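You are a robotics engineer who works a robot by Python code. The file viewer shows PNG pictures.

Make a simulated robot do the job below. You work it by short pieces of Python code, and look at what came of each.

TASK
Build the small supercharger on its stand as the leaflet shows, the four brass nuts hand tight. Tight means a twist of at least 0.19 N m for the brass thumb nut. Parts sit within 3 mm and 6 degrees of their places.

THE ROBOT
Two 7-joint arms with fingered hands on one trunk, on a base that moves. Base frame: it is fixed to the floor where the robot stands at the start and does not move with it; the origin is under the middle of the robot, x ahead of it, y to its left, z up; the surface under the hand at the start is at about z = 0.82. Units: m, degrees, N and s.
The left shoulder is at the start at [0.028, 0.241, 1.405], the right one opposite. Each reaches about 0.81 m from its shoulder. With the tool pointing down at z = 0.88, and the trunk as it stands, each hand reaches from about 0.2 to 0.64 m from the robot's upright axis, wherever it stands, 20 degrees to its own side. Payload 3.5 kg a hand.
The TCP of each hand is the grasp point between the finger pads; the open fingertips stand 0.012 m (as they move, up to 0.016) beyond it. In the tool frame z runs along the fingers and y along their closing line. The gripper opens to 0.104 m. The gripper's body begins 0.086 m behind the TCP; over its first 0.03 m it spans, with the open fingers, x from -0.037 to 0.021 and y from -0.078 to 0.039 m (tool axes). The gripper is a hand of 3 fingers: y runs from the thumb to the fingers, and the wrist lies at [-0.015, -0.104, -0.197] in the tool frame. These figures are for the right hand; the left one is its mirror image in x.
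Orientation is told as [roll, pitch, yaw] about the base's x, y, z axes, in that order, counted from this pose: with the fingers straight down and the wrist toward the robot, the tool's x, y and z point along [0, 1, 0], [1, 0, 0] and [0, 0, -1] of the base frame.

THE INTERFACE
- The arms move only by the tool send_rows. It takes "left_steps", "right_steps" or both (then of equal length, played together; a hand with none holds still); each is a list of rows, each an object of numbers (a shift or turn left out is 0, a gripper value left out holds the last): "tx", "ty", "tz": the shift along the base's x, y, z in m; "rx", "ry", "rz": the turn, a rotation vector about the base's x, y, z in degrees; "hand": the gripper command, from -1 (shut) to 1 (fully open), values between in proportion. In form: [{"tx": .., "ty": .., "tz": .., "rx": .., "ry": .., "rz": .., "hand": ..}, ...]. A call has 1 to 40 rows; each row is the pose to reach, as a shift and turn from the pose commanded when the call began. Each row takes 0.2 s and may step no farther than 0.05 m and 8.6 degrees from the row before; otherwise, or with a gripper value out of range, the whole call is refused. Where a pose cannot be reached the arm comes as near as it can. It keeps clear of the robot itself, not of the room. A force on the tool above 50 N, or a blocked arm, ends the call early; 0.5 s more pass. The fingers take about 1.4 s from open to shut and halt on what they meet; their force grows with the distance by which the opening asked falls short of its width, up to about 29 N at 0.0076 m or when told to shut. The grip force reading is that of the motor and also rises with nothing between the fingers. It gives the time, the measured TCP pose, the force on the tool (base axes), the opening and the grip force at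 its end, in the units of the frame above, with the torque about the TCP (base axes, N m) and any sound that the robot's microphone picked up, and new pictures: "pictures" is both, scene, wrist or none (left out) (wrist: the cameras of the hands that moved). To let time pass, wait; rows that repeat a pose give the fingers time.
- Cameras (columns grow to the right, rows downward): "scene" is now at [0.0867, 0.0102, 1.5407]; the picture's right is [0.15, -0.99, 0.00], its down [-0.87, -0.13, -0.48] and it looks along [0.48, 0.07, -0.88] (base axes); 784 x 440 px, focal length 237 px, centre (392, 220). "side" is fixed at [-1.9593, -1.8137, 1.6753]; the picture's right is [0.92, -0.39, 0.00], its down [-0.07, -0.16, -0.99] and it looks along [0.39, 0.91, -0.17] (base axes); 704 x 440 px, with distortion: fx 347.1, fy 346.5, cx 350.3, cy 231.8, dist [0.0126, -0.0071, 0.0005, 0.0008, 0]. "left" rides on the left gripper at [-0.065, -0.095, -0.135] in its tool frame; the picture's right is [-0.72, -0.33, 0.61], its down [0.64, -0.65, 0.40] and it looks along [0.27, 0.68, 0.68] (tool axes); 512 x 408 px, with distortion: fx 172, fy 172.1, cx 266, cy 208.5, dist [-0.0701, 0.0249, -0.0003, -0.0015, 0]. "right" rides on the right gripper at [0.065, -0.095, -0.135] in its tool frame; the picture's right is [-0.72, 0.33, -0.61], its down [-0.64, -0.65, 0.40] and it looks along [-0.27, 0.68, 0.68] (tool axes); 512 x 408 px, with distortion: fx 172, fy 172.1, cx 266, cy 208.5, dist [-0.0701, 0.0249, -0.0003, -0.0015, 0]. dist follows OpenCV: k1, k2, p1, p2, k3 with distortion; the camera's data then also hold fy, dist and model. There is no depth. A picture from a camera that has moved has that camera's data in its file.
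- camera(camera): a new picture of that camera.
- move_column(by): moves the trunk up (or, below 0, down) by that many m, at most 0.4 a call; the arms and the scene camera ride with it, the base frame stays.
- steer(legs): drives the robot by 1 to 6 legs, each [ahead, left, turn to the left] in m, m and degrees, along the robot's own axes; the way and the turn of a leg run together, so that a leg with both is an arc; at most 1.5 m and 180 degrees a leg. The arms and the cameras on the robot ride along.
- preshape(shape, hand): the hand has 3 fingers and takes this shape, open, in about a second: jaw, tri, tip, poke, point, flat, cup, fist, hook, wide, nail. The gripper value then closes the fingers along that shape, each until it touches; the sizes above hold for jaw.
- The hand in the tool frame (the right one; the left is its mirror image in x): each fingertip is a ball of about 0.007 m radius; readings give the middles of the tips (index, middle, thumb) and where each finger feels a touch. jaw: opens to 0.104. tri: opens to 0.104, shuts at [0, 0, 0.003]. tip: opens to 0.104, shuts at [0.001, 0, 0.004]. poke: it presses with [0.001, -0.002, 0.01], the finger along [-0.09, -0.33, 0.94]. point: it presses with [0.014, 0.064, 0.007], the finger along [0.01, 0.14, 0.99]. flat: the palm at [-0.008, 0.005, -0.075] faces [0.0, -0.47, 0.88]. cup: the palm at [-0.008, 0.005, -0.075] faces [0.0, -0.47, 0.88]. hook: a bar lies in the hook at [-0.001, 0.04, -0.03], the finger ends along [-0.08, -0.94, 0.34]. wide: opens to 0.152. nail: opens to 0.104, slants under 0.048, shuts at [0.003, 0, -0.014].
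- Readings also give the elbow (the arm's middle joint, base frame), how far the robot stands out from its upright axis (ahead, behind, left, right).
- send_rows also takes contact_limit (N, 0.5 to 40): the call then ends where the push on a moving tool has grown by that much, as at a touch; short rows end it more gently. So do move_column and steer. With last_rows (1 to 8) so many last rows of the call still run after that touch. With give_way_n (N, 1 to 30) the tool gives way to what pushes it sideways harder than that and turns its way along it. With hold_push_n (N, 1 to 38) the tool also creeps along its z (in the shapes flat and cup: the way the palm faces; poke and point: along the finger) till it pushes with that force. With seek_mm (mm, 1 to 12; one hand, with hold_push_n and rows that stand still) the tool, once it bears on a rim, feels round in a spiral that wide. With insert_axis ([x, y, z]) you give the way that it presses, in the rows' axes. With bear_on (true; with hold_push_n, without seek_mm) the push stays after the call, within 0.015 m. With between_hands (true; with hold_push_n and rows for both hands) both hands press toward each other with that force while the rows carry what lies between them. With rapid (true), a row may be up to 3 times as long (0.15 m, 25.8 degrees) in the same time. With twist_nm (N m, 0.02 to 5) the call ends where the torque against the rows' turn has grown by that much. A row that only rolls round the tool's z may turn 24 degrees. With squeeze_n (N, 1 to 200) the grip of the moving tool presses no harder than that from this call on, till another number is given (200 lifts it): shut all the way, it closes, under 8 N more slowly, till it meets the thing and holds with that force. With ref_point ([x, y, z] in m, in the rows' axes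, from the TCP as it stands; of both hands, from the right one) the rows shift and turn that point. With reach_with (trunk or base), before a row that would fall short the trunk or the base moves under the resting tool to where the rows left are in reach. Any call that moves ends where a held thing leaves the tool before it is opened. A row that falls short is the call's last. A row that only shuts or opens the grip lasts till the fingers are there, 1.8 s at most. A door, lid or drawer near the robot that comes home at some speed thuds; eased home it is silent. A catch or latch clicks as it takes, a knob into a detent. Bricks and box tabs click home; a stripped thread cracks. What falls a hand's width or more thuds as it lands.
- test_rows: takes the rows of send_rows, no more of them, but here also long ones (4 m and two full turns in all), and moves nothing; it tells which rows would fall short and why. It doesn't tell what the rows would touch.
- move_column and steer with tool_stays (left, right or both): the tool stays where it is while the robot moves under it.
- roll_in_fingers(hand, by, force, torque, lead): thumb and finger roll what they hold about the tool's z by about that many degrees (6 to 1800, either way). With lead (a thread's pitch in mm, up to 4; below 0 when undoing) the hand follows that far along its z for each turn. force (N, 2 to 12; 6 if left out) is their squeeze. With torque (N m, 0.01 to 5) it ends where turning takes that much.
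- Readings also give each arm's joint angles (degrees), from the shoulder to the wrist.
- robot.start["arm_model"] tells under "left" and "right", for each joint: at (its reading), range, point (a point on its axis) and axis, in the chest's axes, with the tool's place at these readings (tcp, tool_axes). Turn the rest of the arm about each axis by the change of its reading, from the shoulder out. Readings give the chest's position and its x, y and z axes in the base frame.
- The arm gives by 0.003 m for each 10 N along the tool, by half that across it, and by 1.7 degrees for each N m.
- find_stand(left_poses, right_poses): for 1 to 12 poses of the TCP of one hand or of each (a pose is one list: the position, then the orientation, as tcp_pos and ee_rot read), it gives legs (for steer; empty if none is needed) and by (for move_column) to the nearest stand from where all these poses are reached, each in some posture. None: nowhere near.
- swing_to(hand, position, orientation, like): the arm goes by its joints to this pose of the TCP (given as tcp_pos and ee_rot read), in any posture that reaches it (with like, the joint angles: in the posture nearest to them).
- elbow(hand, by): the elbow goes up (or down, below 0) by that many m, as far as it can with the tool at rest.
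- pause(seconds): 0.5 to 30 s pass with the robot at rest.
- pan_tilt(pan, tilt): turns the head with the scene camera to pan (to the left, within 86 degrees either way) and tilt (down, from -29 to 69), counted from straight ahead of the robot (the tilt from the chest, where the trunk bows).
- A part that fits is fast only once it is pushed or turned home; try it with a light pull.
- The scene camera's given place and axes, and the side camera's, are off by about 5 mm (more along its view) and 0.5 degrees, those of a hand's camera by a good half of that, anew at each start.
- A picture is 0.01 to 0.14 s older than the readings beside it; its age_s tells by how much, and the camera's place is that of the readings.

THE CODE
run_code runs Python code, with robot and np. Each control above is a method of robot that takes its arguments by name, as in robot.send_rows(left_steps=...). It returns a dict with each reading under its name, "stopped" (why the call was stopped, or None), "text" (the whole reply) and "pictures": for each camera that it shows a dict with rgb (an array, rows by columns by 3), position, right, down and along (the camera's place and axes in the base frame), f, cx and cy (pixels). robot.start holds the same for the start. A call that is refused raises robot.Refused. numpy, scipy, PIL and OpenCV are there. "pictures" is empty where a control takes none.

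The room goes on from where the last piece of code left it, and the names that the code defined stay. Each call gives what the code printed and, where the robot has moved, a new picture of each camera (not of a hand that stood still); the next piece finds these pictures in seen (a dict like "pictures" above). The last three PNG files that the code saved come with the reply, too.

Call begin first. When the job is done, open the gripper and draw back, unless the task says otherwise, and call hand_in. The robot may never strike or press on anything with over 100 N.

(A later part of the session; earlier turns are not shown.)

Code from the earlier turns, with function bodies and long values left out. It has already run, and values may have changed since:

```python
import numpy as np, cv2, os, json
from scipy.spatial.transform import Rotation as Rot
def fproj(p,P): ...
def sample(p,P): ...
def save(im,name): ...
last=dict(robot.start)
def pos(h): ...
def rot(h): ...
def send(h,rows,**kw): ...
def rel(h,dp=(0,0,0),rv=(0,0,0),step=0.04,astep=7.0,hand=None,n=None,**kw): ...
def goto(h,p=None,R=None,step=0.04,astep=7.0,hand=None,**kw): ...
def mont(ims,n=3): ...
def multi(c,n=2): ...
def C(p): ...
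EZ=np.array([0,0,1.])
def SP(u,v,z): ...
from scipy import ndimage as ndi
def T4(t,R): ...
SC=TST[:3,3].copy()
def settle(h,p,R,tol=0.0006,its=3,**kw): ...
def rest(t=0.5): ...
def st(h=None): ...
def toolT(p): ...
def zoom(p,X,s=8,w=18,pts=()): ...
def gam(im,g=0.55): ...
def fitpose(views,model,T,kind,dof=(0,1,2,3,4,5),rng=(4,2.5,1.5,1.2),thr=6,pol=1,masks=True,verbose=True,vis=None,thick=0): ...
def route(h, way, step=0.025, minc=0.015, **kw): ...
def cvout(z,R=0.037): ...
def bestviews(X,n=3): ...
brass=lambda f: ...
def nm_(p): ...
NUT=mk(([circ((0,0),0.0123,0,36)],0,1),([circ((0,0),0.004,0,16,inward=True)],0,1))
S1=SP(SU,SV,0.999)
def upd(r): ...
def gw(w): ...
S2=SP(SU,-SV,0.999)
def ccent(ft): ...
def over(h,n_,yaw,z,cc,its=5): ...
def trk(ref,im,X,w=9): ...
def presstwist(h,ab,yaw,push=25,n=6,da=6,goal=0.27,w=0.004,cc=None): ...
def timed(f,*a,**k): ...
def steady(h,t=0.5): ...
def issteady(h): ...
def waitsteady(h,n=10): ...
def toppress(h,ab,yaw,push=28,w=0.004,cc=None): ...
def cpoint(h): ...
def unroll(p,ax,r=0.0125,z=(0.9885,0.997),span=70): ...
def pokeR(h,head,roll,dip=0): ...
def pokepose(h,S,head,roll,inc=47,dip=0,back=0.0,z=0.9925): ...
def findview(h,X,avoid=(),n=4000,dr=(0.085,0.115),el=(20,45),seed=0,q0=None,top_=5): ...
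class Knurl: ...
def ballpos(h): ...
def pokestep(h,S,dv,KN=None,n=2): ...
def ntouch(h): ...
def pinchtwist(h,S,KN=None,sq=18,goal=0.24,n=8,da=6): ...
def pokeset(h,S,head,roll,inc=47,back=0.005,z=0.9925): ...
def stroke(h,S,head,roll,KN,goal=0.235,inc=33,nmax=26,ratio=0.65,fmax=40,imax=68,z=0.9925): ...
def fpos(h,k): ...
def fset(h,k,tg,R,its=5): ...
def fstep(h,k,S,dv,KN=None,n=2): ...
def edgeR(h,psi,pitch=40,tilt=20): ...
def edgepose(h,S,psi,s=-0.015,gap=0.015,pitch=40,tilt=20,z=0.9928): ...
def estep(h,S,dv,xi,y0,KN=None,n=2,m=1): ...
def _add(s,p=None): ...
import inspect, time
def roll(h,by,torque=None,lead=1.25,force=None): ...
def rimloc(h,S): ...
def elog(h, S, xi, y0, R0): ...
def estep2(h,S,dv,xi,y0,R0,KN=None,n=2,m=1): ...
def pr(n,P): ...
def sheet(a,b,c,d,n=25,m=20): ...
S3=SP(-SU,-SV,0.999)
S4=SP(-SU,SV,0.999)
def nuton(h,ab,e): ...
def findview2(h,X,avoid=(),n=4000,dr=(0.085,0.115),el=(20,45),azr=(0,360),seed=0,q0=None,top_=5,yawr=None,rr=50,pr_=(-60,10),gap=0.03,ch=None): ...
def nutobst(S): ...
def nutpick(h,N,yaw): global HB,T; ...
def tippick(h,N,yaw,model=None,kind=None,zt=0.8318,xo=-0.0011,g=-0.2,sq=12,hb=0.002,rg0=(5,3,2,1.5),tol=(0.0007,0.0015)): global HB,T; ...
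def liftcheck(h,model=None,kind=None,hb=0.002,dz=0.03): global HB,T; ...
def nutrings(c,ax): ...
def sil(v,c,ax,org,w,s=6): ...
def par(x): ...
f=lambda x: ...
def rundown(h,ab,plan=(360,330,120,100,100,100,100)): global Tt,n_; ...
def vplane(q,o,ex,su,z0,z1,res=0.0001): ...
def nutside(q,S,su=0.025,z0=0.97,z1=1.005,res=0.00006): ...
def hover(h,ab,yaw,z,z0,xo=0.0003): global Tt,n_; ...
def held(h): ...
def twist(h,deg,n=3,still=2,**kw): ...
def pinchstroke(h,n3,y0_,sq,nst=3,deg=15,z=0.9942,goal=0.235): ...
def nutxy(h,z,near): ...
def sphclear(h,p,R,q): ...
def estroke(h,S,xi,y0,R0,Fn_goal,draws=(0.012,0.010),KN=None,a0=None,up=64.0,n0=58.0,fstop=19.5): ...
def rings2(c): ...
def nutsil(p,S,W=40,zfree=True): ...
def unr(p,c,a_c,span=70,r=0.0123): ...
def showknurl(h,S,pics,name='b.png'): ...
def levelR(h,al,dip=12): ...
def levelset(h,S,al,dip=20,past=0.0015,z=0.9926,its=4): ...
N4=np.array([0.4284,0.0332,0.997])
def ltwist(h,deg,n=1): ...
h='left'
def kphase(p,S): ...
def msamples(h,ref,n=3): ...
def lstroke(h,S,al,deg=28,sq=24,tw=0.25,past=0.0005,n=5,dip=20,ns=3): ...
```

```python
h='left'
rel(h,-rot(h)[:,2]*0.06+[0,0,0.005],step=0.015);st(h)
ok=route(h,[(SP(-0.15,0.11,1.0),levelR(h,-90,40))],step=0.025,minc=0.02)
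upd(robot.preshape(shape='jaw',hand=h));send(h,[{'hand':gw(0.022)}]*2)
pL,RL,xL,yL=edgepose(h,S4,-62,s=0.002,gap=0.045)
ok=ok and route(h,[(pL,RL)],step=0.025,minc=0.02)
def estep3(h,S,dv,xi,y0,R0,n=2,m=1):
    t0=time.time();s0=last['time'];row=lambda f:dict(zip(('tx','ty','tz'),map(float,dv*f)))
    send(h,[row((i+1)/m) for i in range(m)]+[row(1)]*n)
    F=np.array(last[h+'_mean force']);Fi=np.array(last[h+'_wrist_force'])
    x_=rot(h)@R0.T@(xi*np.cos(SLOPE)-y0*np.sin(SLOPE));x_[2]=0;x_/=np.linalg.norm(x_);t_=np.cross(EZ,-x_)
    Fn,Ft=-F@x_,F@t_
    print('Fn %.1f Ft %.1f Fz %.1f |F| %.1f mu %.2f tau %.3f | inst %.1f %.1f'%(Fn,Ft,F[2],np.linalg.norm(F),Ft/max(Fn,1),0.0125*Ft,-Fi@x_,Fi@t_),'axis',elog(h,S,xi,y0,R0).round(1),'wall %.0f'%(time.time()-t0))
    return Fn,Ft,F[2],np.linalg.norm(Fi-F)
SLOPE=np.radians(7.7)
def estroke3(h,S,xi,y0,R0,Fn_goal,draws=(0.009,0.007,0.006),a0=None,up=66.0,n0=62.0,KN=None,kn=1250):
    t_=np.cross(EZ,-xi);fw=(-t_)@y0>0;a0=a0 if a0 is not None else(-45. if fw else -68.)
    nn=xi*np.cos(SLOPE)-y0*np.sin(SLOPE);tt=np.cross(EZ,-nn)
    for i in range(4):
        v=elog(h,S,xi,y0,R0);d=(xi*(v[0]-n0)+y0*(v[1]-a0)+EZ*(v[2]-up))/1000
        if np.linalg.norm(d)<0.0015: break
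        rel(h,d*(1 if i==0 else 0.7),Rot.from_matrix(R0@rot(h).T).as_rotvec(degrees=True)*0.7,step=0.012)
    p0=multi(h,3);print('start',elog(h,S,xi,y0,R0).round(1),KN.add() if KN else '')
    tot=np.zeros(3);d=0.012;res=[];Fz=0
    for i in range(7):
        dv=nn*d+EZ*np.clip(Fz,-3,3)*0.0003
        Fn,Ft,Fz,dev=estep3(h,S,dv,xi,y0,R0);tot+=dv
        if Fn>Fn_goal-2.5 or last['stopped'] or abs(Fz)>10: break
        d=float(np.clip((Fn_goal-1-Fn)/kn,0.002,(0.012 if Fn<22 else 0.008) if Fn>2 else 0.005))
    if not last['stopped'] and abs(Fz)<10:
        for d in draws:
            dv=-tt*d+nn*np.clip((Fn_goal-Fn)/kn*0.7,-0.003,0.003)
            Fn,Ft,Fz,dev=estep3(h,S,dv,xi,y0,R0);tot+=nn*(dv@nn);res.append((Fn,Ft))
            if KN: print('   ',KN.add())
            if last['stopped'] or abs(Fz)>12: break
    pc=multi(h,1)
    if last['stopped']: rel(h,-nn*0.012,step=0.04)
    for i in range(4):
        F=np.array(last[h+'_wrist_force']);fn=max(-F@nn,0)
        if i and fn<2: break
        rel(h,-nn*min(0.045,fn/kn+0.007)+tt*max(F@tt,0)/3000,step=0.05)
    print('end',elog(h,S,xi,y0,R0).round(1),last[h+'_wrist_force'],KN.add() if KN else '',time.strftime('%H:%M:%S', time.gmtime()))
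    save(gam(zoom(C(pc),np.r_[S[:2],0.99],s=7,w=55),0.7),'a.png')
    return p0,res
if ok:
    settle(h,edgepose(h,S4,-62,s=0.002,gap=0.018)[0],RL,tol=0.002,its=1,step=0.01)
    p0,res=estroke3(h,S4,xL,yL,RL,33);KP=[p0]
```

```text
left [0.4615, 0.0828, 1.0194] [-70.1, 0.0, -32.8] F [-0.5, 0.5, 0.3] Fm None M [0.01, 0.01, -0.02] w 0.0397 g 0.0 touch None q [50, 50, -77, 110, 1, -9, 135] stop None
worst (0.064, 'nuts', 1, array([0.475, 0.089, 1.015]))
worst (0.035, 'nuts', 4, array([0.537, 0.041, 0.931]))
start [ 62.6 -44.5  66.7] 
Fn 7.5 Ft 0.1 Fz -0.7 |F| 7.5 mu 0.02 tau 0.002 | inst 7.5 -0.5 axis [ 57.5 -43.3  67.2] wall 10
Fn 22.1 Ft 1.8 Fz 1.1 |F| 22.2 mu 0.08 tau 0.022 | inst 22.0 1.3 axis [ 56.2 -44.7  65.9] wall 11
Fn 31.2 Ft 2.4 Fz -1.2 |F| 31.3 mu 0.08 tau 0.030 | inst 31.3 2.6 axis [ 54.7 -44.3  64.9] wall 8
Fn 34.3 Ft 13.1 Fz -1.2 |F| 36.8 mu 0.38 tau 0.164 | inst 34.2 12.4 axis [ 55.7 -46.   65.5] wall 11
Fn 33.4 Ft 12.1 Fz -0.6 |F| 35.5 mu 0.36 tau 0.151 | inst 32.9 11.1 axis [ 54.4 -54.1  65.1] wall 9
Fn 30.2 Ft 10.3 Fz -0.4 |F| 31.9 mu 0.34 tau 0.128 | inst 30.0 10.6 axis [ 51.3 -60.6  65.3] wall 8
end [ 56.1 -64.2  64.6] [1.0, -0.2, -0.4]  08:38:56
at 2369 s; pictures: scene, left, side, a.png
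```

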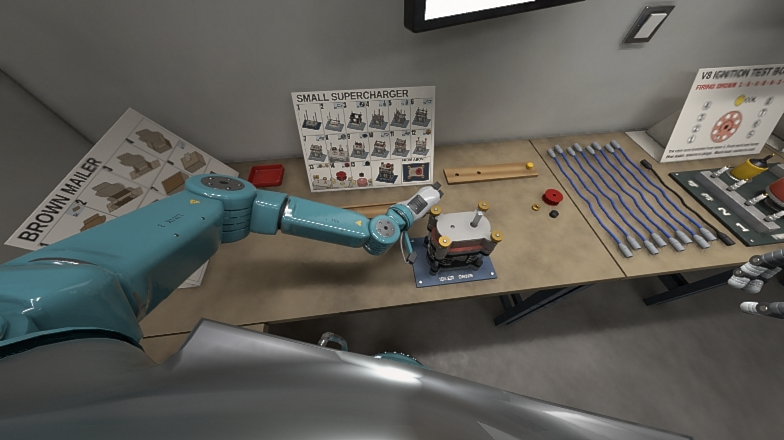

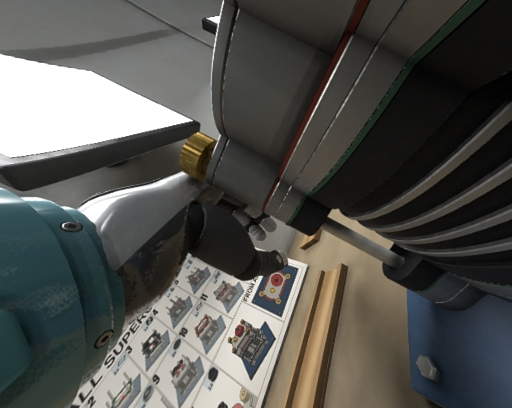

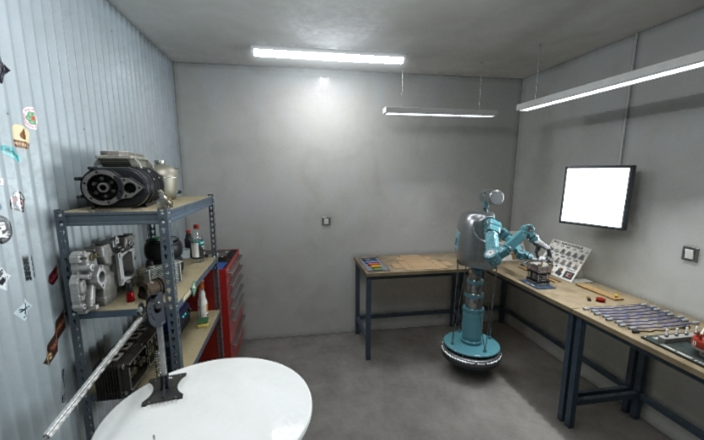

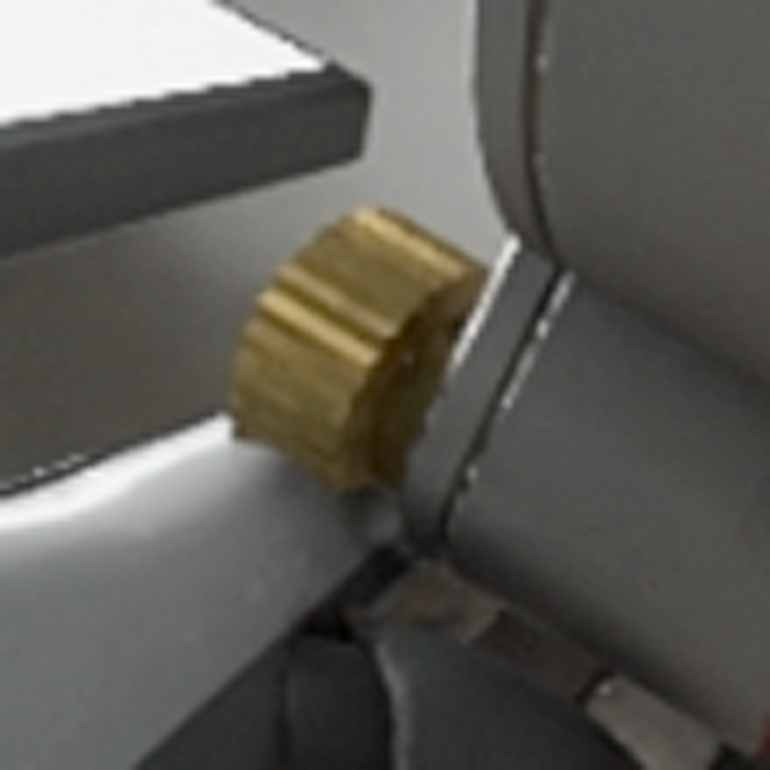

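```python
def estart(h,S,xi,y0,R0,a0=None,up=66.0,n0=62.0):
    t_=np.cross(EZ,-xi);fw=(-t_)@y0>0;a0=a0 if a0 is not None else(-45. if fw else -68.)
    v=elog(h,S,xi,y0,R0)
    if v[0]<n0-2: rel(h,xi*(v[0]-n0)/1000)
    for i in range(4):
        v=elog(h,S,xi,y0,R0);d=(xi*(v[0]-n0)+y0*(v[1]-a0)+EZ*(v[2]-up))/1000
        if np.linalg.norm(d)<0.0015: break
        rel(h,d*(1 if i==0 else 0.7),Rot.from_matrix(R0@rot(h).T).as_rotvec(degrees=True)*0.7,step=0.012)
    return multi(h,3)
def align(ref,p,S,w=26):
    # shift p so that the nut and lug lie as in ref
    u,v=fproj(C(ref),np.array([np.r_[S[:2],0.99]]))[0].round().astype(int);m=12
    f=lambda a:ndi.gaussian_filter(np.clip(((a['rgb'][...,0].astype(np.float32)+a['rgb'][...,1])/2/(a['rgb'][...,2]+6.)-1.2)/0.35,0,1),0.7).astype(np.float32)
    A=f(ref);B=f(p);c=cv2.matchTemplate(B[v-w-m:v+w+m+1,u-w-m:u+w+m+1],A[v-w:v+w+1,u-w:u+w+1],cv2.TM_CCOEFF_NORMED)
    j,i=np.unravel_index(c[1:-1,1:-1].argmax(),(2*m-1,2*m-1));j+=1;i+=1;sub=lambda a,b,c_:0.5*(a-c_)/(a-2*b+c_)
    d=np.array([i-m+sub(*c[j,i-1:i+2]),j-m+sub(*c[j-1:j+2,i])]);q=dict(ref);q['rgb']=cv2.warpAffine(p['rgb'],np.float32([[1,0,-d[0]],[0,1,-d[1]]]),(512,408),flags=cv2.INTER_CUBIC);return q
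def showk(S,pics):
    ref=pics[0];c=np.r_[S[:2],0.997];q=C(ref)
    t=nutsil(ref,S);d=t-q['position'];c=q['position']+d*np.linalg.norm(c-q['position'])/np.linalg.norm(d)
    dd=q['position']-S;ac=np.degrees(np.arctan2(dd[1],dd[0]));al=[ref]+[align(ref,p,S) for p in pics[1:]]
    ims=[unr(p,c,ac) for p in al];ph=[]
    for im in ims:
        pr=im[25:-25].astype(float).mean((0,2));a=np.arange(len(pr))*0.15;pr=np.log(pr+10);pr-=ndi.uniform_filter1d(pr,75);z=(pr*np.exp(-((a-70)/35)**2)*np.exp(2j*np.pi*a/11.25)).sum();ph.append((-np.angle(z)/2/np.pi*11.25)%11.25)
    print('knurl phase cw',np.round(ph,1))
    save(np.vstack([gam(im,0.7) for im in ims]),'b.png')
KP.append(estart('left',S4,xL,yL,RL));showk(S4,KP)
```

```text
knurl phase cw [7.  9.3]
at 2371 s; pictures: scene, left, side, b.png
```

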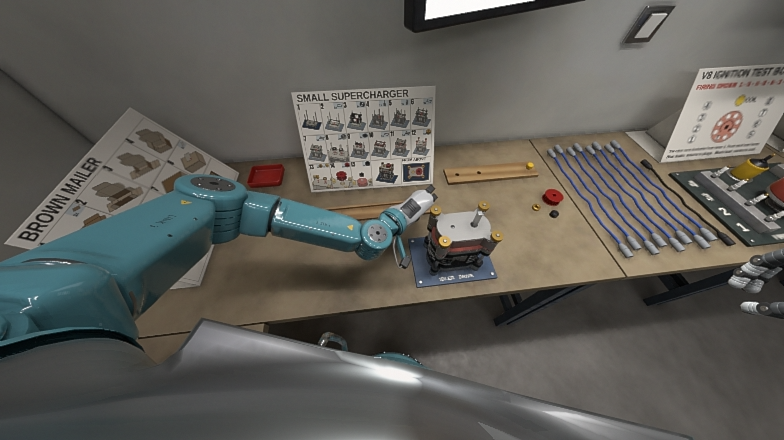

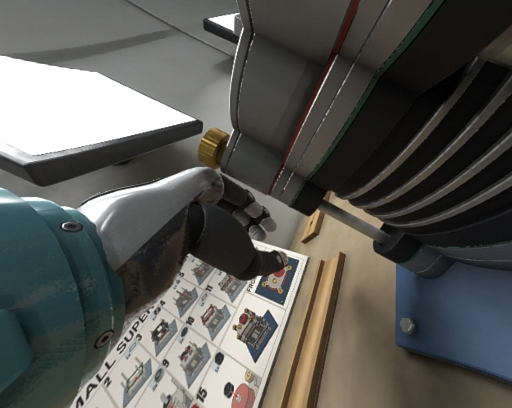

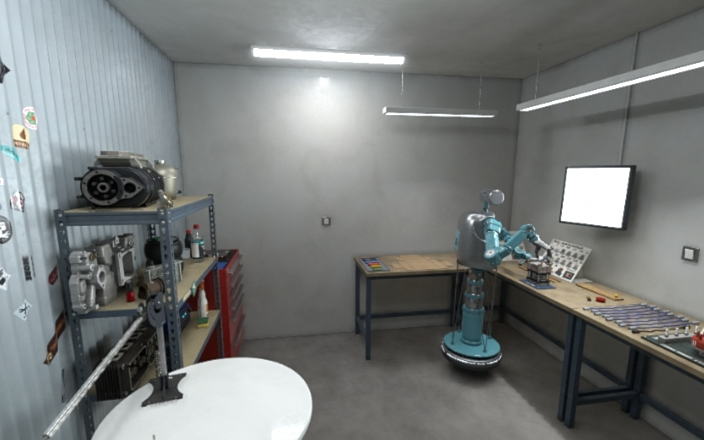

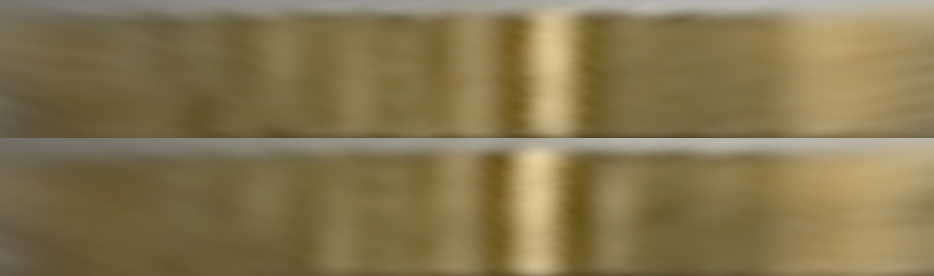

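```python
p0,res=estroke3('left',S4,xL,yL,RL,42,draws=(0.009,0.004,0.004,0.004))
KP.append(estart('left',S4,xL,yL,RL));showk(S4,KP)
```

```text
start [ 63.  -45.6  66.8] 
Fn 6.6 Ft -1.7 Fz 0.3 |F| 6.9 mu -0.26 tau -0.022 | inst 7.4 -2.0 axis [ 56.5 -43.5  65.9] wall 6
Fn 22.9 Ft -0.0 Fz -0.4 |F| 22.9 mu -0.00 tau -0.000 | inst 23.4 -0.2 axis [ 54.9 -42.1  66.1] wall 14
Fn 32.5 Ft 0.4 Fz 0.3 |F| 32.5 mu 0.01 tau 0.005 | inst 32.9 -1.1 axis [ 55.  -43.7  63.8] wall 15
Fn 39.5 Ft -1.5 Fz -1.7 |F| 39.5 mu -0.04 tau -0.018 | inst 39.4 -1.7 axis [ 55.2 -43.9  65.4] wall 11
Fn 42.7 Ft -0.5 Fz -2.2 |F| 42.7 mu -0.01 tau -0.006 | inst 42.1 -0.1 axis [ 55.2 -44.   64.5] wall 11
Fn 42.0 Ft 11.5 Fz 0.5 |F| 43.5 mu 0.27 tau 0.143 | inst 41.7 1.6 axis [ 53.8 -47.2  66. ] wall 12
Fn 7.0 Ft 2.8 Fz 1.0 |F| 7.6 mu 0.41 tau 0.035 | inst 6.3 -0.3 axis [ 56.3 -53.4  65.1] wall 30
Fn 11.9 Ft 5.1 Fz -0.4 |F| 12.9 mu 0.43 tau 0.064 | inst 15.3 7.0 axis [ 53.8 -56.   65.9] wall 25
Fn 13.7 Ft 5.7 Fz 0.1 |F| 14.8 mu 0.41 tau 0.071 | inst 15.0 4.8 axis [ 51.9 -57.9  65.8] wall 22
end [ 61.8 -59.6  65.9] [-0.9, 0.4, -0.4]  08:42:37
knurl phase cw [7.  9.3 6.4]
at 2383 s; pictures: scene, side, a.png, b.png
```

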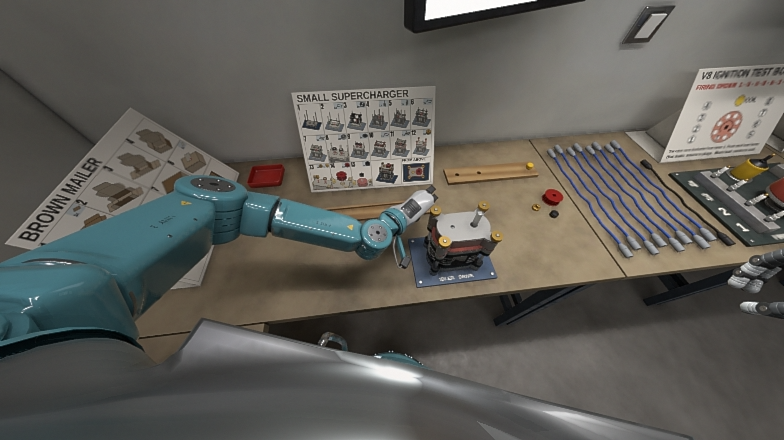

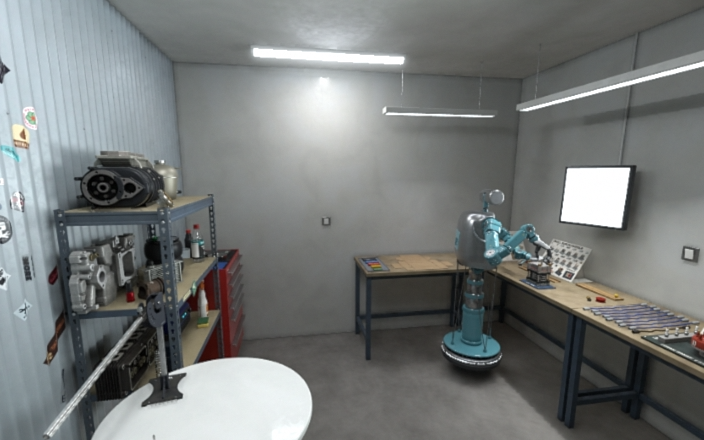

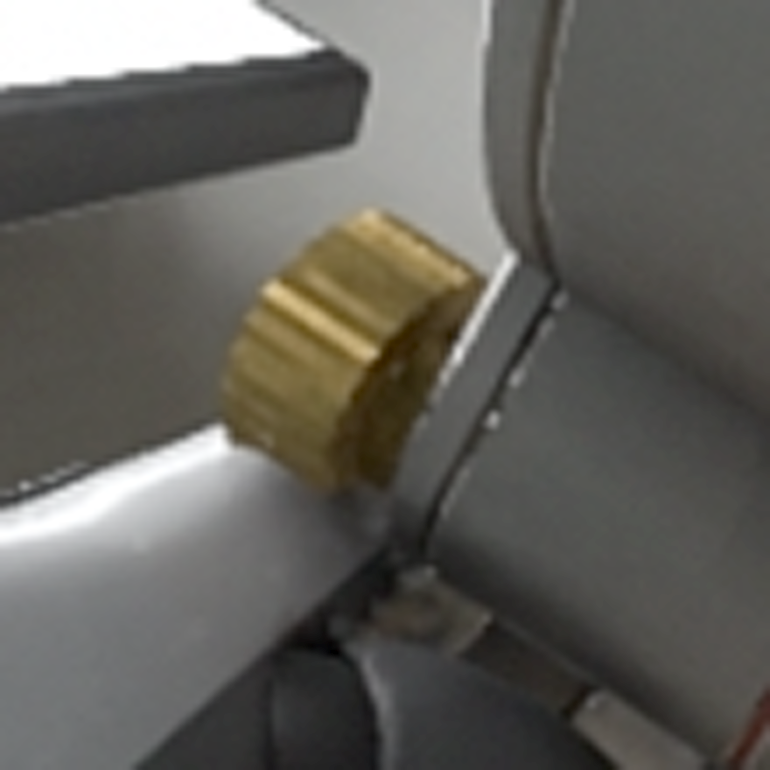

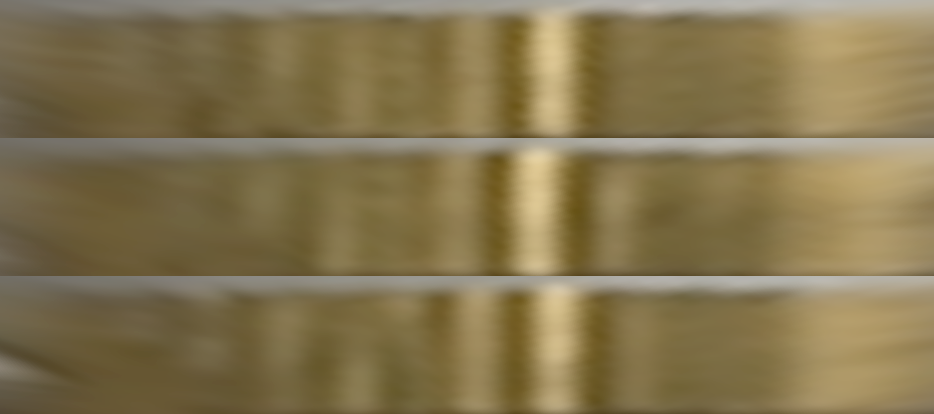

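```python
r=robot.pause(seconds=0.5);upd(r);print(r['text'])
ps=multi('scene',3);save(gam(zoom(ps,np.r_[SC[:2],0.9],s=8,w=60,pts=[np.r_[S[:2],0.997] for S in(S1,S2,S3,S4)]),0.8),'a.png')
```

```text
time: 2383.1
left_tcp_pos: [0.504, 0.0232, 0.9239]
left_ee_rot: [25.4, -36.9, -78.3]
left_wrist_force: [0.3, 0.1, -0.5]
left_mean force: [0.09, 0.09, -0.06]
left_moment: [0.04, 0.01, 0.0]
left_width: 0.022
left_finger_force: 0.0
left_shape: jaw
left_fingertips: [[-0.0057, 0.0179, 0.0041], [0.0112, 0.0193, 0.0039], [0.0003, -0.019, 0.0032]]
left_joint angles: [62.7, 26.0, -104.4, 96.6, -34.5, -53.4, 87.9]
left_elbow: [0.473, 0.4414, 1.1304]
right_tcp_pos: [0.0745, -0.2606, 1.1036]
right_ee_rot: [-0.1, -0.1, -46.3]
right_wrist_force: [-0.5, 0.0, 0.0]
right_mean force: [0.14, -0.15, 0.31]
right_moment: [-0.01, 0.02, 0.02]
right_width: 0.022
right_finger_force: 0.0
right_shape: jaw
right_fingertips: [[0.0056, 0.017, 0.004], [-0.0108, 0.0176, 0.0047], [0.0, -0.0196, 0.0031]]
right_joint angles: [-16.4, 51.9, 50.8, 137.5, 59.5, -99.1, 25.4]
right_elbow: [-0.2097, -0.1235, 1.119]
trunk travel left (down, up): [-0.379, 0.375]
robot x, y, heading: [0.0489, 0.2969, -32.1]
stands out: [0.564, 0.24, 0.415, 0.561]
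chest position: [0.0701, 0.2817, 1.2853]
chest axes: [[0.8457, -0.5286, -0.0728], [0.53, 0.848, 0.0], [0.0617, -0.0386, 0.9973]]
head pan, tilt: [12.0, 55.0]
stops so far: 1, the hardest at 61 N
at 2383 s; pictures: scene, side, a.png
```

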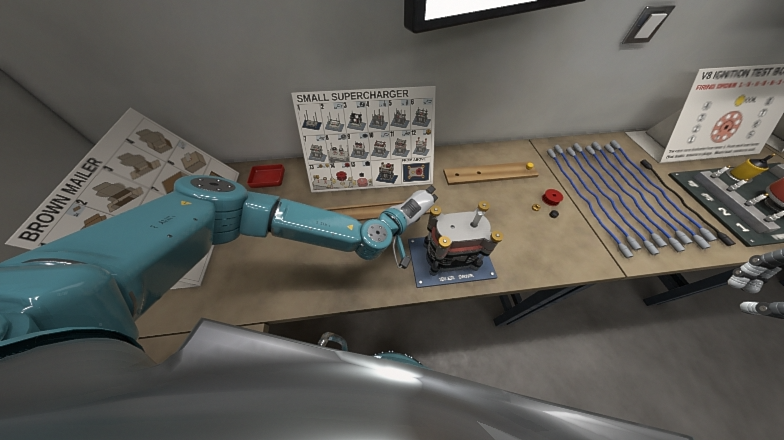

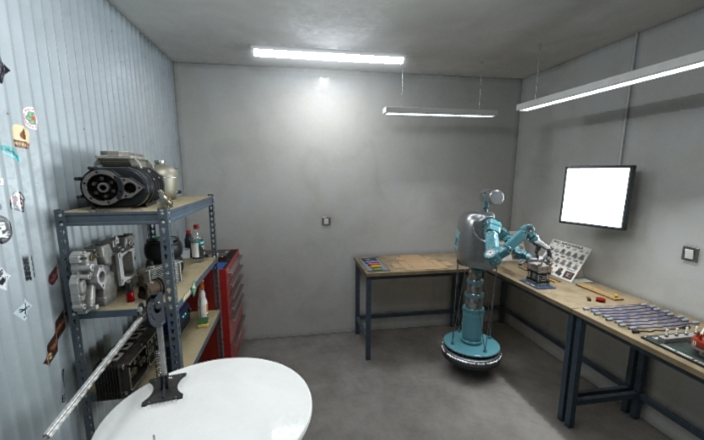

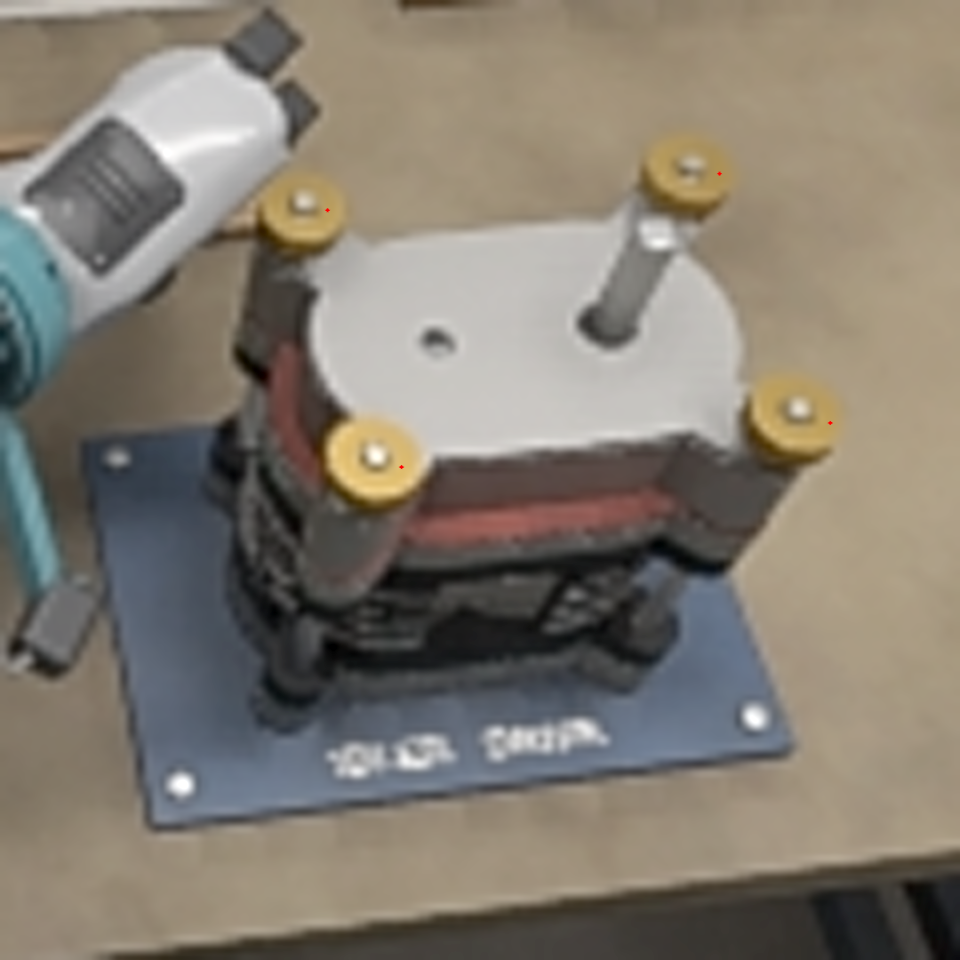

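```python
h='left'
rel(h,-xL*0.05-yL*0.03,step=0.02);upd(robot.preshape(shape='tip',hand=h));send(h,[{'hand':gw(0.038)}]*2)
R=levelR(h,-104,10)
ok=route(h,[(SP(-0.17,0.10,1.0),levelR(h,-95,30)),(np.r_[N4[:2],0.995]-R[:,2]*0.05,R)],step=0.025,minc=0.02);st(h)
def gst(h,tag=''):
    print(tag,'z %.4f'%pos(h)[2],'F',last[h+'_wrist_force'],'M',last[h+'_moment'],'g',last[h+'_finger_force'],'w',last[h+'_width'],'touch',[None if a is None else (np.array(a)*1000).round(1).tolist() for a in(last.get(h+'_touch') or [])])
def lgrip(h,sqs=(7,11,15,19)):
    z0=pos(h)[2];send(h,[{'hand':gw(0.029)}])
    for i,sq in enumerate(sqs):
        send(h,[{'hand':-1}]*(2 if i==0 else 1),squeeze_n=sq);gst(h,'sq %d'%sq)
        if i==0 and last[h+'_finger_force']<3: send(h,[{'hand':-1}]*2);gst(h)
        if last[h+'_width']<0.0135 or pos(h)[2]-z0>0.0035 or last[h+'_wrist_force'][2]>7: return False
    return True
def lturn(h,steps,goal=0.24,z0=None):
    ms=[]
    for d in steps:
        F=np.array(last[h+'_wrist_force']);tc=last.get(h+'_touch');ax=np.array([0,0,0.002]) if not held(h) else(np.array(tc[0])+np.array(tc[2]))/2*[0,0.5,1]
        ref=rot(h)@ax;t0=time.time();s0=last['time'];dp=np.clip(F*0.00012*[1,1,0],-0.001,0.001)
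        send(h,[{'rz':-d,'tx':float(dp[0]),'ty':float(dp[1])}],ref_point=[float(a) for a in ref])
        F=np.array(last[h+'_wrist_force']);M=np.array(last[h+'_moment'])-np.cross(ref,F);z=rot(h)[:,2];ms.append(M[2])
        gst(h,'al %.1f Mz %.3f ratio %.0f'%(np.degrees(np.arctan2(z[1],z[0])),M[2],(time.time()-t0)/(last['time']-s0)))
        if last[h+'_width']<0.012 or last['stopped'] or np.linalg.norm(F)>18 or(len(ms)>1 and min(ms[-2:])>goal) or M[2]>goal+0.06: break
    return ms
if ok and levelset(h,N4,-104,dip=10,past=0.001,z=0.9908):
    if lgrip(h): ms=lturn(h,[5,4,4,4,4,4])
    send(h,[{'hand':gw(0.036)}]*2);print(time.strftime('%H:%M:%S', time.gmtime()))
```

```text
worst (0.044, 'nuts', 0, array([0.44 , 0.081, 1.004]))
goto err [0.0024 0.0022 0.0019] [0.3 0.2 0. ]
left [0.4379, 0.0788, 1.0018] [-80.2, -0.3, -14.0] F [0.2, 0.2, -0.8] Fm None M [0.05, 0.02, 0.01] w 0.0404 g 0.1 touch None q [21, 39, -58, 114, -41, -26, 160] stop None
levelset err [-0.4 -0.6  0.3]
left [0.4298, 0.0368, 0.9906] [-80.0, 0.0, -14.0] F [0.8, 1.0, 0.7] Fm None M [-0.01, 0.03, -0.05] w 0.0409 g 0.1 touch None q [19, 28, -55, 108, -34, -24, 148] stop None
sq 7 z 0.9908 F [3.5, -0.3, 1.2] M [0.02, 0.02, 0.02] g 7.0 w 0.0149 touch [[-1.5, 10.1, 4.0], None, [0.1, -13.2, 3.4]]
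sq 11 z 0.9911 F [3.4, 17.3, 7.8] M [-0.15, -0.01, 0.35] g 11.7 w 0.0139 touch []
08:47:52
at 2400 s; pictures: scene, left, side
```

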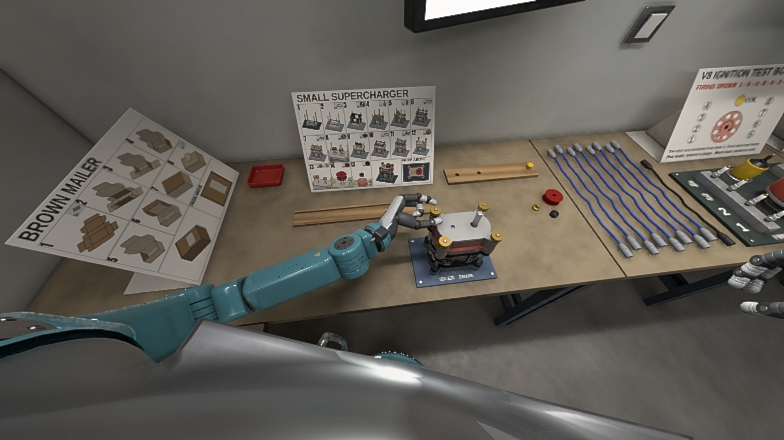

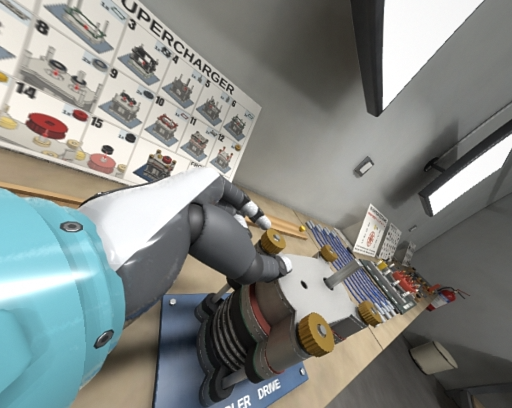

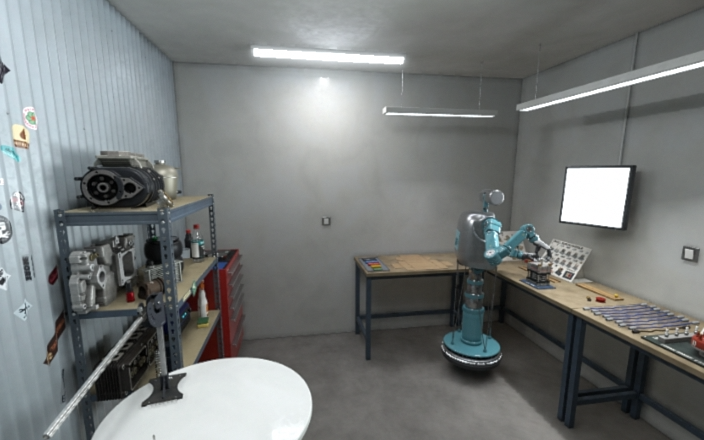

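```python
h='left'
rel(h,[0,0,0.003]);goto(h,pos(h),levelR(h,-98,20),astep=5)
if levelset(h,N4,-98,dip=20,past=0.002,z=0.9922):
    if lgrip(h,(7,11,15,19)): ms=lturn(h,[5,4,4,4,4,4])
    send(h,[{'hand':gw(0.036)}]*2);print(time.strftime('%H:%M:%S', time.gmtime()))
```

```text
levelset err [-0.3  0.  -0.1]
left [0.4293, 0.0349, 0.9934] [-69.7, 0.2, -7.6] F [0.3, 0.5, 1.2] Fm None M [0.0, -0.05, -0.03] w 0.0365 g 0.1 touch None q [25, 28, -61, 115, -25, -45, 137] stop None
sq 7 z 0.9932 F [2.1, -0.2, 0.7] M [0.0, -0.01, -0.01] g 6.9 w 0.0177 touch [[0.4, 11.4, 4.1], None, [-1.0, -12.5, 4.1]]
sq 11 z 0.9933 F [1.6, -0.1, -1.1] M [0.03, -0.02, -0.03] g 10.7 w 0.0173 touch [[-0.2, 11.8, 3.5], None, [0.6, -11.3, 3.5]]
sq 15 z 0.9927 F [0.6, 0.6, 0.4] M [0.04, 0.01, 0.03] g 14.9 w 0.0146 touch [[-0.6, 11.3, 3.0], None, [1.0, -12.7, 2.4]]
sq 19 z 0.9921 F [0.1, 1.9, 0.4] M [0.02, 0.07, 0.05] g 18.6 w 0.013 touch [[-3.1, 10.9, 4.0], None, [-1.2, -12.2, 1.6]]
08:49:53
at 2410 s; pictures: scene, left, side
```

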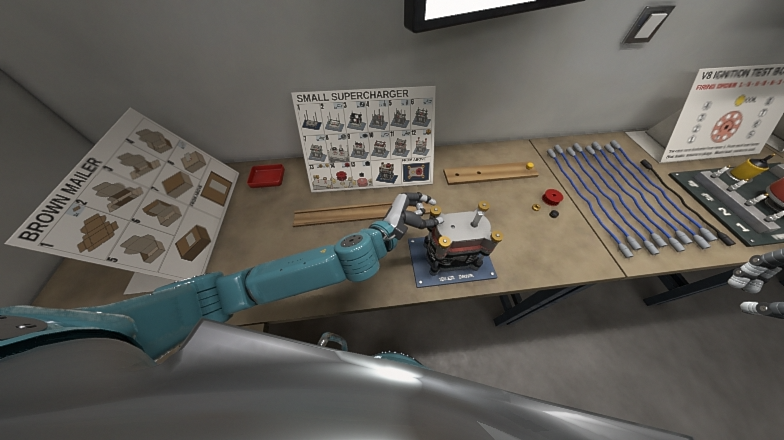

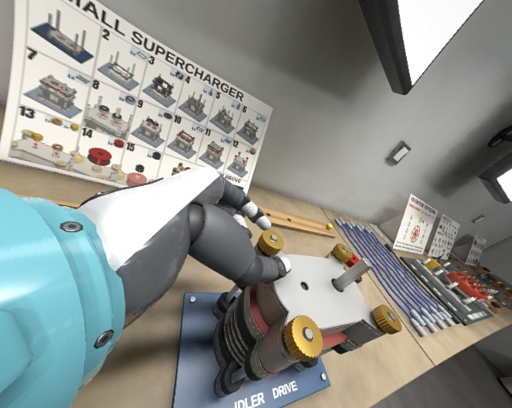

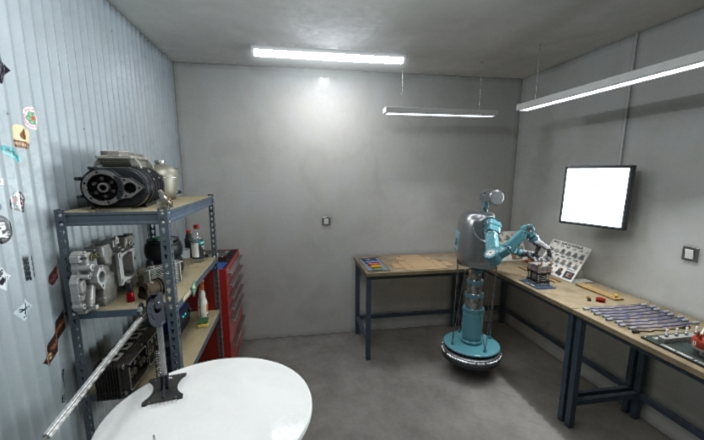

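```python
def span(h): f=np.array(last[h+'_fingertips']);return np.linalg.norm(f[0]-f[2])
def gst(h,tag=''):
    print(tag,'z %.4f'%pos(h)[2],'F',last[h+'_wrist_force'],'M',last[h+'_moment'],'g',last[h+'_finger_force'],'span %.1f'%(span(h)*1000),'touch',[None if a is None else (np.array(a)*1000).round(1).tolist() for a in(last.get(h+'_touch') or [])])
for fn in(lgrip,lturn): exec(inspect.getsource(fn).replace("last[h+'_width']<0.0135","span(h)<0.026").replace("last[h+'_width']<0.012","span(h)<0.026"))
h='left'
if levelset(h,N4,-97,dip=20,past=0.002,z=0.9922):
    if lgrip(h,(7,11,15,19)): ms=lturn(h,[5,4,4,4,4,4])
    send(h,[{'hand':gw(0.036)}]*2);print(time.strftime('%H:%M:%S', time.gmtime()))
```

```text
levelset err [0.1 0.4 0.2]
left [0.4291, 0.035, 0.9927] [-69.7, 0.2, -7.7] F [-0.3, -0.5, 0.8] Fm [0.31, 0.51, -0.45] M [0.0, 0.0, 0.03] w 0.0377 g 0.0 touch None q [25, 28, -61, 115, -25, -46, 136] stop None
sq 7 z 0.9924 F [-1.5, -0.4, 0.2] M [0.01, -0.03, 0.01] g 7.0 span 32.6 touch [[0.5, 10.7, 4.4], None, [0.3, -11.3, 2.8]]
sq 11 z 0.9925 F [-1.2, -0.6, 0.8] M [-0.01, 0.03, -0.01] g 10.7 span 32.6 touch [[0.0, 10.5, 4.3], None, [0.1, -11.1, 3.9]]
sq 15 z 0.9925 F [-1.0, -0.4, -0.5] M [0.0, 0.01, 0.03] g 15.3 span 32.6 touch [[-0.2, 11.0, 3.7], None, [0.3, -11.3, 3.3]]
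sq 19 z 0.9924 F [-2.3, -1.2, 0.0] M [0.0, 0.02, -0.03] g 19.1 span 31.5 touch [[-1.2, 12.2, 2.7], None, [-0.2, -10.6, 3.5]]
al -102.9 Mz 0.085 ratio 10 z 0.9926 F [-1.8, -1.4, 0.6] M [-0.02, 0.0, 0.08] g 18.8 span 32.4 touch [[-0.3, 10.7, 4.1], None, [-1.2, -11.8, 3.5]]
al -107.0 Mz 0.158 ratio 9 z 0.9926 F [-2.1, 0.8, -0.9] M [-0.01, -0.01, 0.15] g 19.1 span 32.0 touch [[0.1, 10.4, 3.9], None, [-0.6, -12.9, 2.9]]
al -110.7 Mz 0.190 ratio 11 z 0.9925 F [-0.3, -0.6, 0.6] M [0.0, -0.04, 0.19] g 18.9 span 32.4 touch [[-0.5, 9.3, 4.2], None, [-2.2, -12.6, 2.6]]
al -115.0 Mz 0.002 ratio 9 z 0.9915 F [-2.2, -7.3, -1.0] M [0.0, 0.0, 0.01] g 19.1 span 29.7 touch [[-0.1, 10.9, 1.8], None, [0.2, -11.5, 0.7]]
al -119.0 Mz 0.051 ratio 9 z 0.9931 F [-4.0, -5.0, 0.4] M [0.0, -0.04, 0.05] g 19.2 span 29.9 touch [[-0.4, 9.6, 1.4], None, [0.1, -10.7, 0.2]]
al -123.2 Mz 0.101 ratio 11 z 0.9933 F [-5.9, -3.6, 0.5] M [-0.05, -0.01, 0.1] g 18.8 span 28.7 touch [[0.0, 10.1, 0.4], None, [0.3, -11.2, -0.8]]
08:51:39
at 2421 s; pictures: scene, left, side
```

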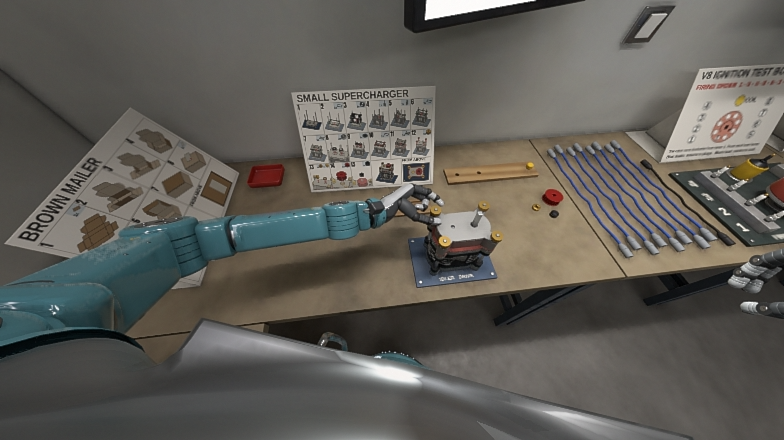

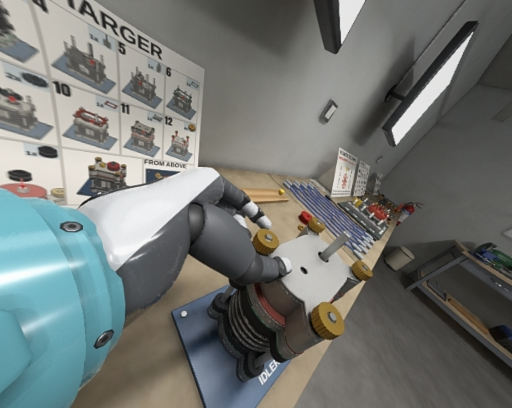

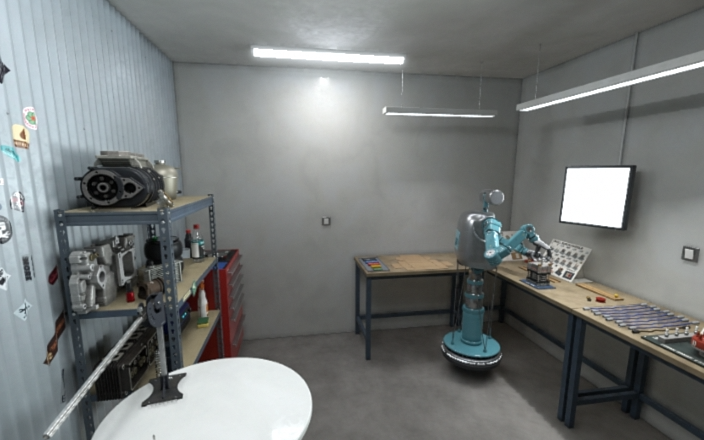

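```python
h='left'
if levelset(h,N4,-97,dip=20,past=0.0012,z=0.9922):
    if lgrip(h,(7,12,17,21,24,27)): ms=lturn(h,[6,4,3,3,3,3,3],goal=0.235)
    send(h,[{'hand':gw(0.036)}]*2);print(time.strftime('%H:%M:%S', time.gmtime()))
```

```text
goto err [-0.0052 -0.0041 -0.0011] [-0.4 -0.1 -0.2]
levelset err [-0.1 -0.6 -1. ]
left [0.4292, 0.0361, 0.9937] [-70.2, -0.2, -7.0] F [-0.4, 0.3, 0.2] Fm None M [-0.01, 0.03, -0.01] w 0.0348 g 0.1 touch None q [21, 26, -57, 115, -26, -44, 134] stop None
sq 7 z 0.9934 F [-1.7, 0.1, -0.5] M [-0.03, -0.01, -0.04] g 7.1 span 32.3 touch [[-0.4, 10.9, 3.2], None, [0.5, -12.2, 3.4]]
sq 12 z 0.9935 F [-1.1, 0.0, -0.2] M [0.01, -0.01, -0.06] g 11.7 span 32.0 touch [[-0.1, 10.7, 2.8], None, [0.2, -12.0, 3.4]]
sq 17 z 0.9924 F [-2.5, 0.7, -0.5] M [0.04, 0.05, -0.05] g 16.8 span 30.0 touch [[-1.2, 10.5, 3.2], None, [-0.1, -12.3, 3.3]]
sq 21 z 0.9949 F [-9.9, -3.1, -0.1] M [-0.01, 0.09, 0.02] g 20.9 span 20.9 touch [[-5.0, 6.6, 9.0], None, [1.2, -7.7, 2.1]]
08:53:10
at 2432 s; pictures: scene, left, side
```

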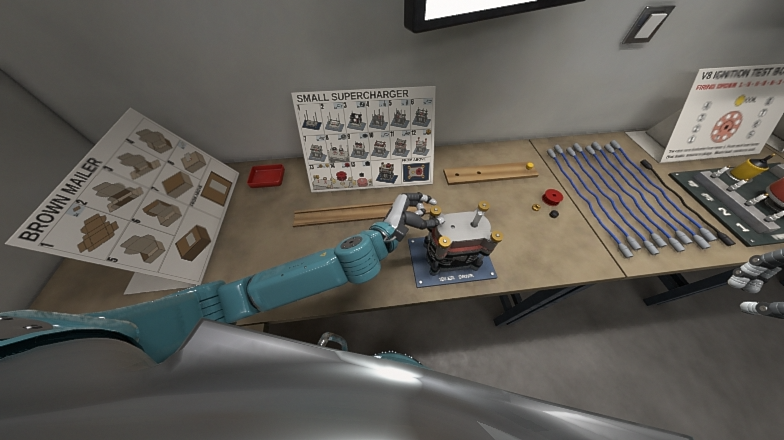

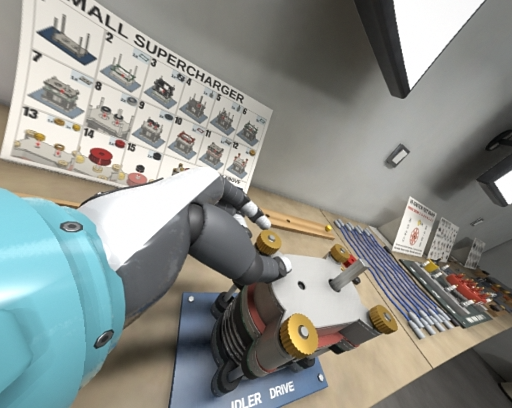

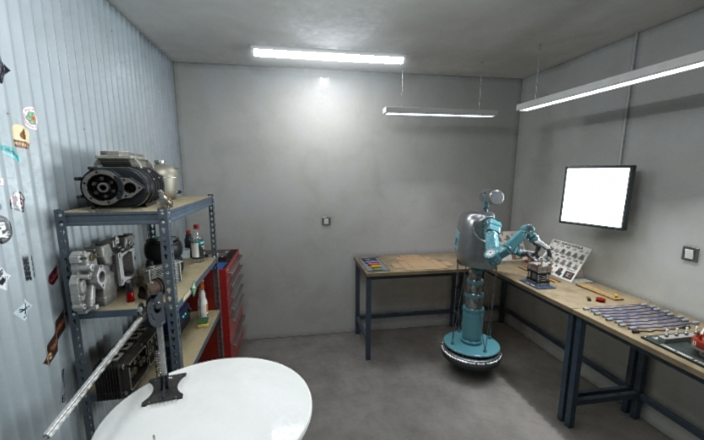

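```python
h='left'
def lstroke2(h,S,al,z=0.9902,past=0.0018,dip=20,sq1=(7,12,16,19),plan=((6,None),(3,22),(2.5,None),(2,25),(2,None),(2,None),(2,None)),goal=0.235,its=6):
    ms=[]
    if not levelset(h,S,al,dip=dip,past=past,z=z,its=its): return ms
    if lgrip(h,sq1):
        for d,sq in plan:
            if sq:
                send(h,[{'hand':-1}],squeeze_n=sq);gst(h,'sq %d'%sq)
                if span(h)<0.026: break
            ms+=lturn(h,[d])
            if span(h)<0.026 or last['stopped'] or np.linalg.norm(last[h+'_wrist_force'])>18: break
            if len(ms)>1 and(min(ms[-2:])>goal or ms[-1]<ms[-2]-0.09): break
            if ms[-1]>goal+0.05: break
    send(h,[{'hand':gw(0.037)}]*2);print(np.round(ms,3),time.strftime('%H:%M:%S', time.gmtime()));return ms
ms=lstroke2(h,N4,-97)
```

```text
levelset err [ 0.2 -0.2 -0. ]
left [0.429, 0.0352, 0.9904] [-69.9, -0.1, -6.8] F [1.0, 1.2, 2.5] Fm None M [-0.02, 0.12, -0.01] w 0.0374 g 0.0 touch [None, None, [0.0038, -0.0282, 0.0109]] q [21, 26, -57, 114, -25, -44, 133] stop None
sq 7 z 0.9925 F [0.7, 6.9, 6.1] M [-0.26, -0.07, 0.22] g 6.5 span 30.2 touch [[-0.7, 10.8, 4.8], None, [0.0, -12.9, 3.9]]
sq 12 z 0.9933 F [5.1, 11.9, 7.7] M [0.02, 0.11, -0.27] g 12.4 span 29.7 touch []
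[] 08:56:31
at 2440 s; pictures: scene, left, side
```

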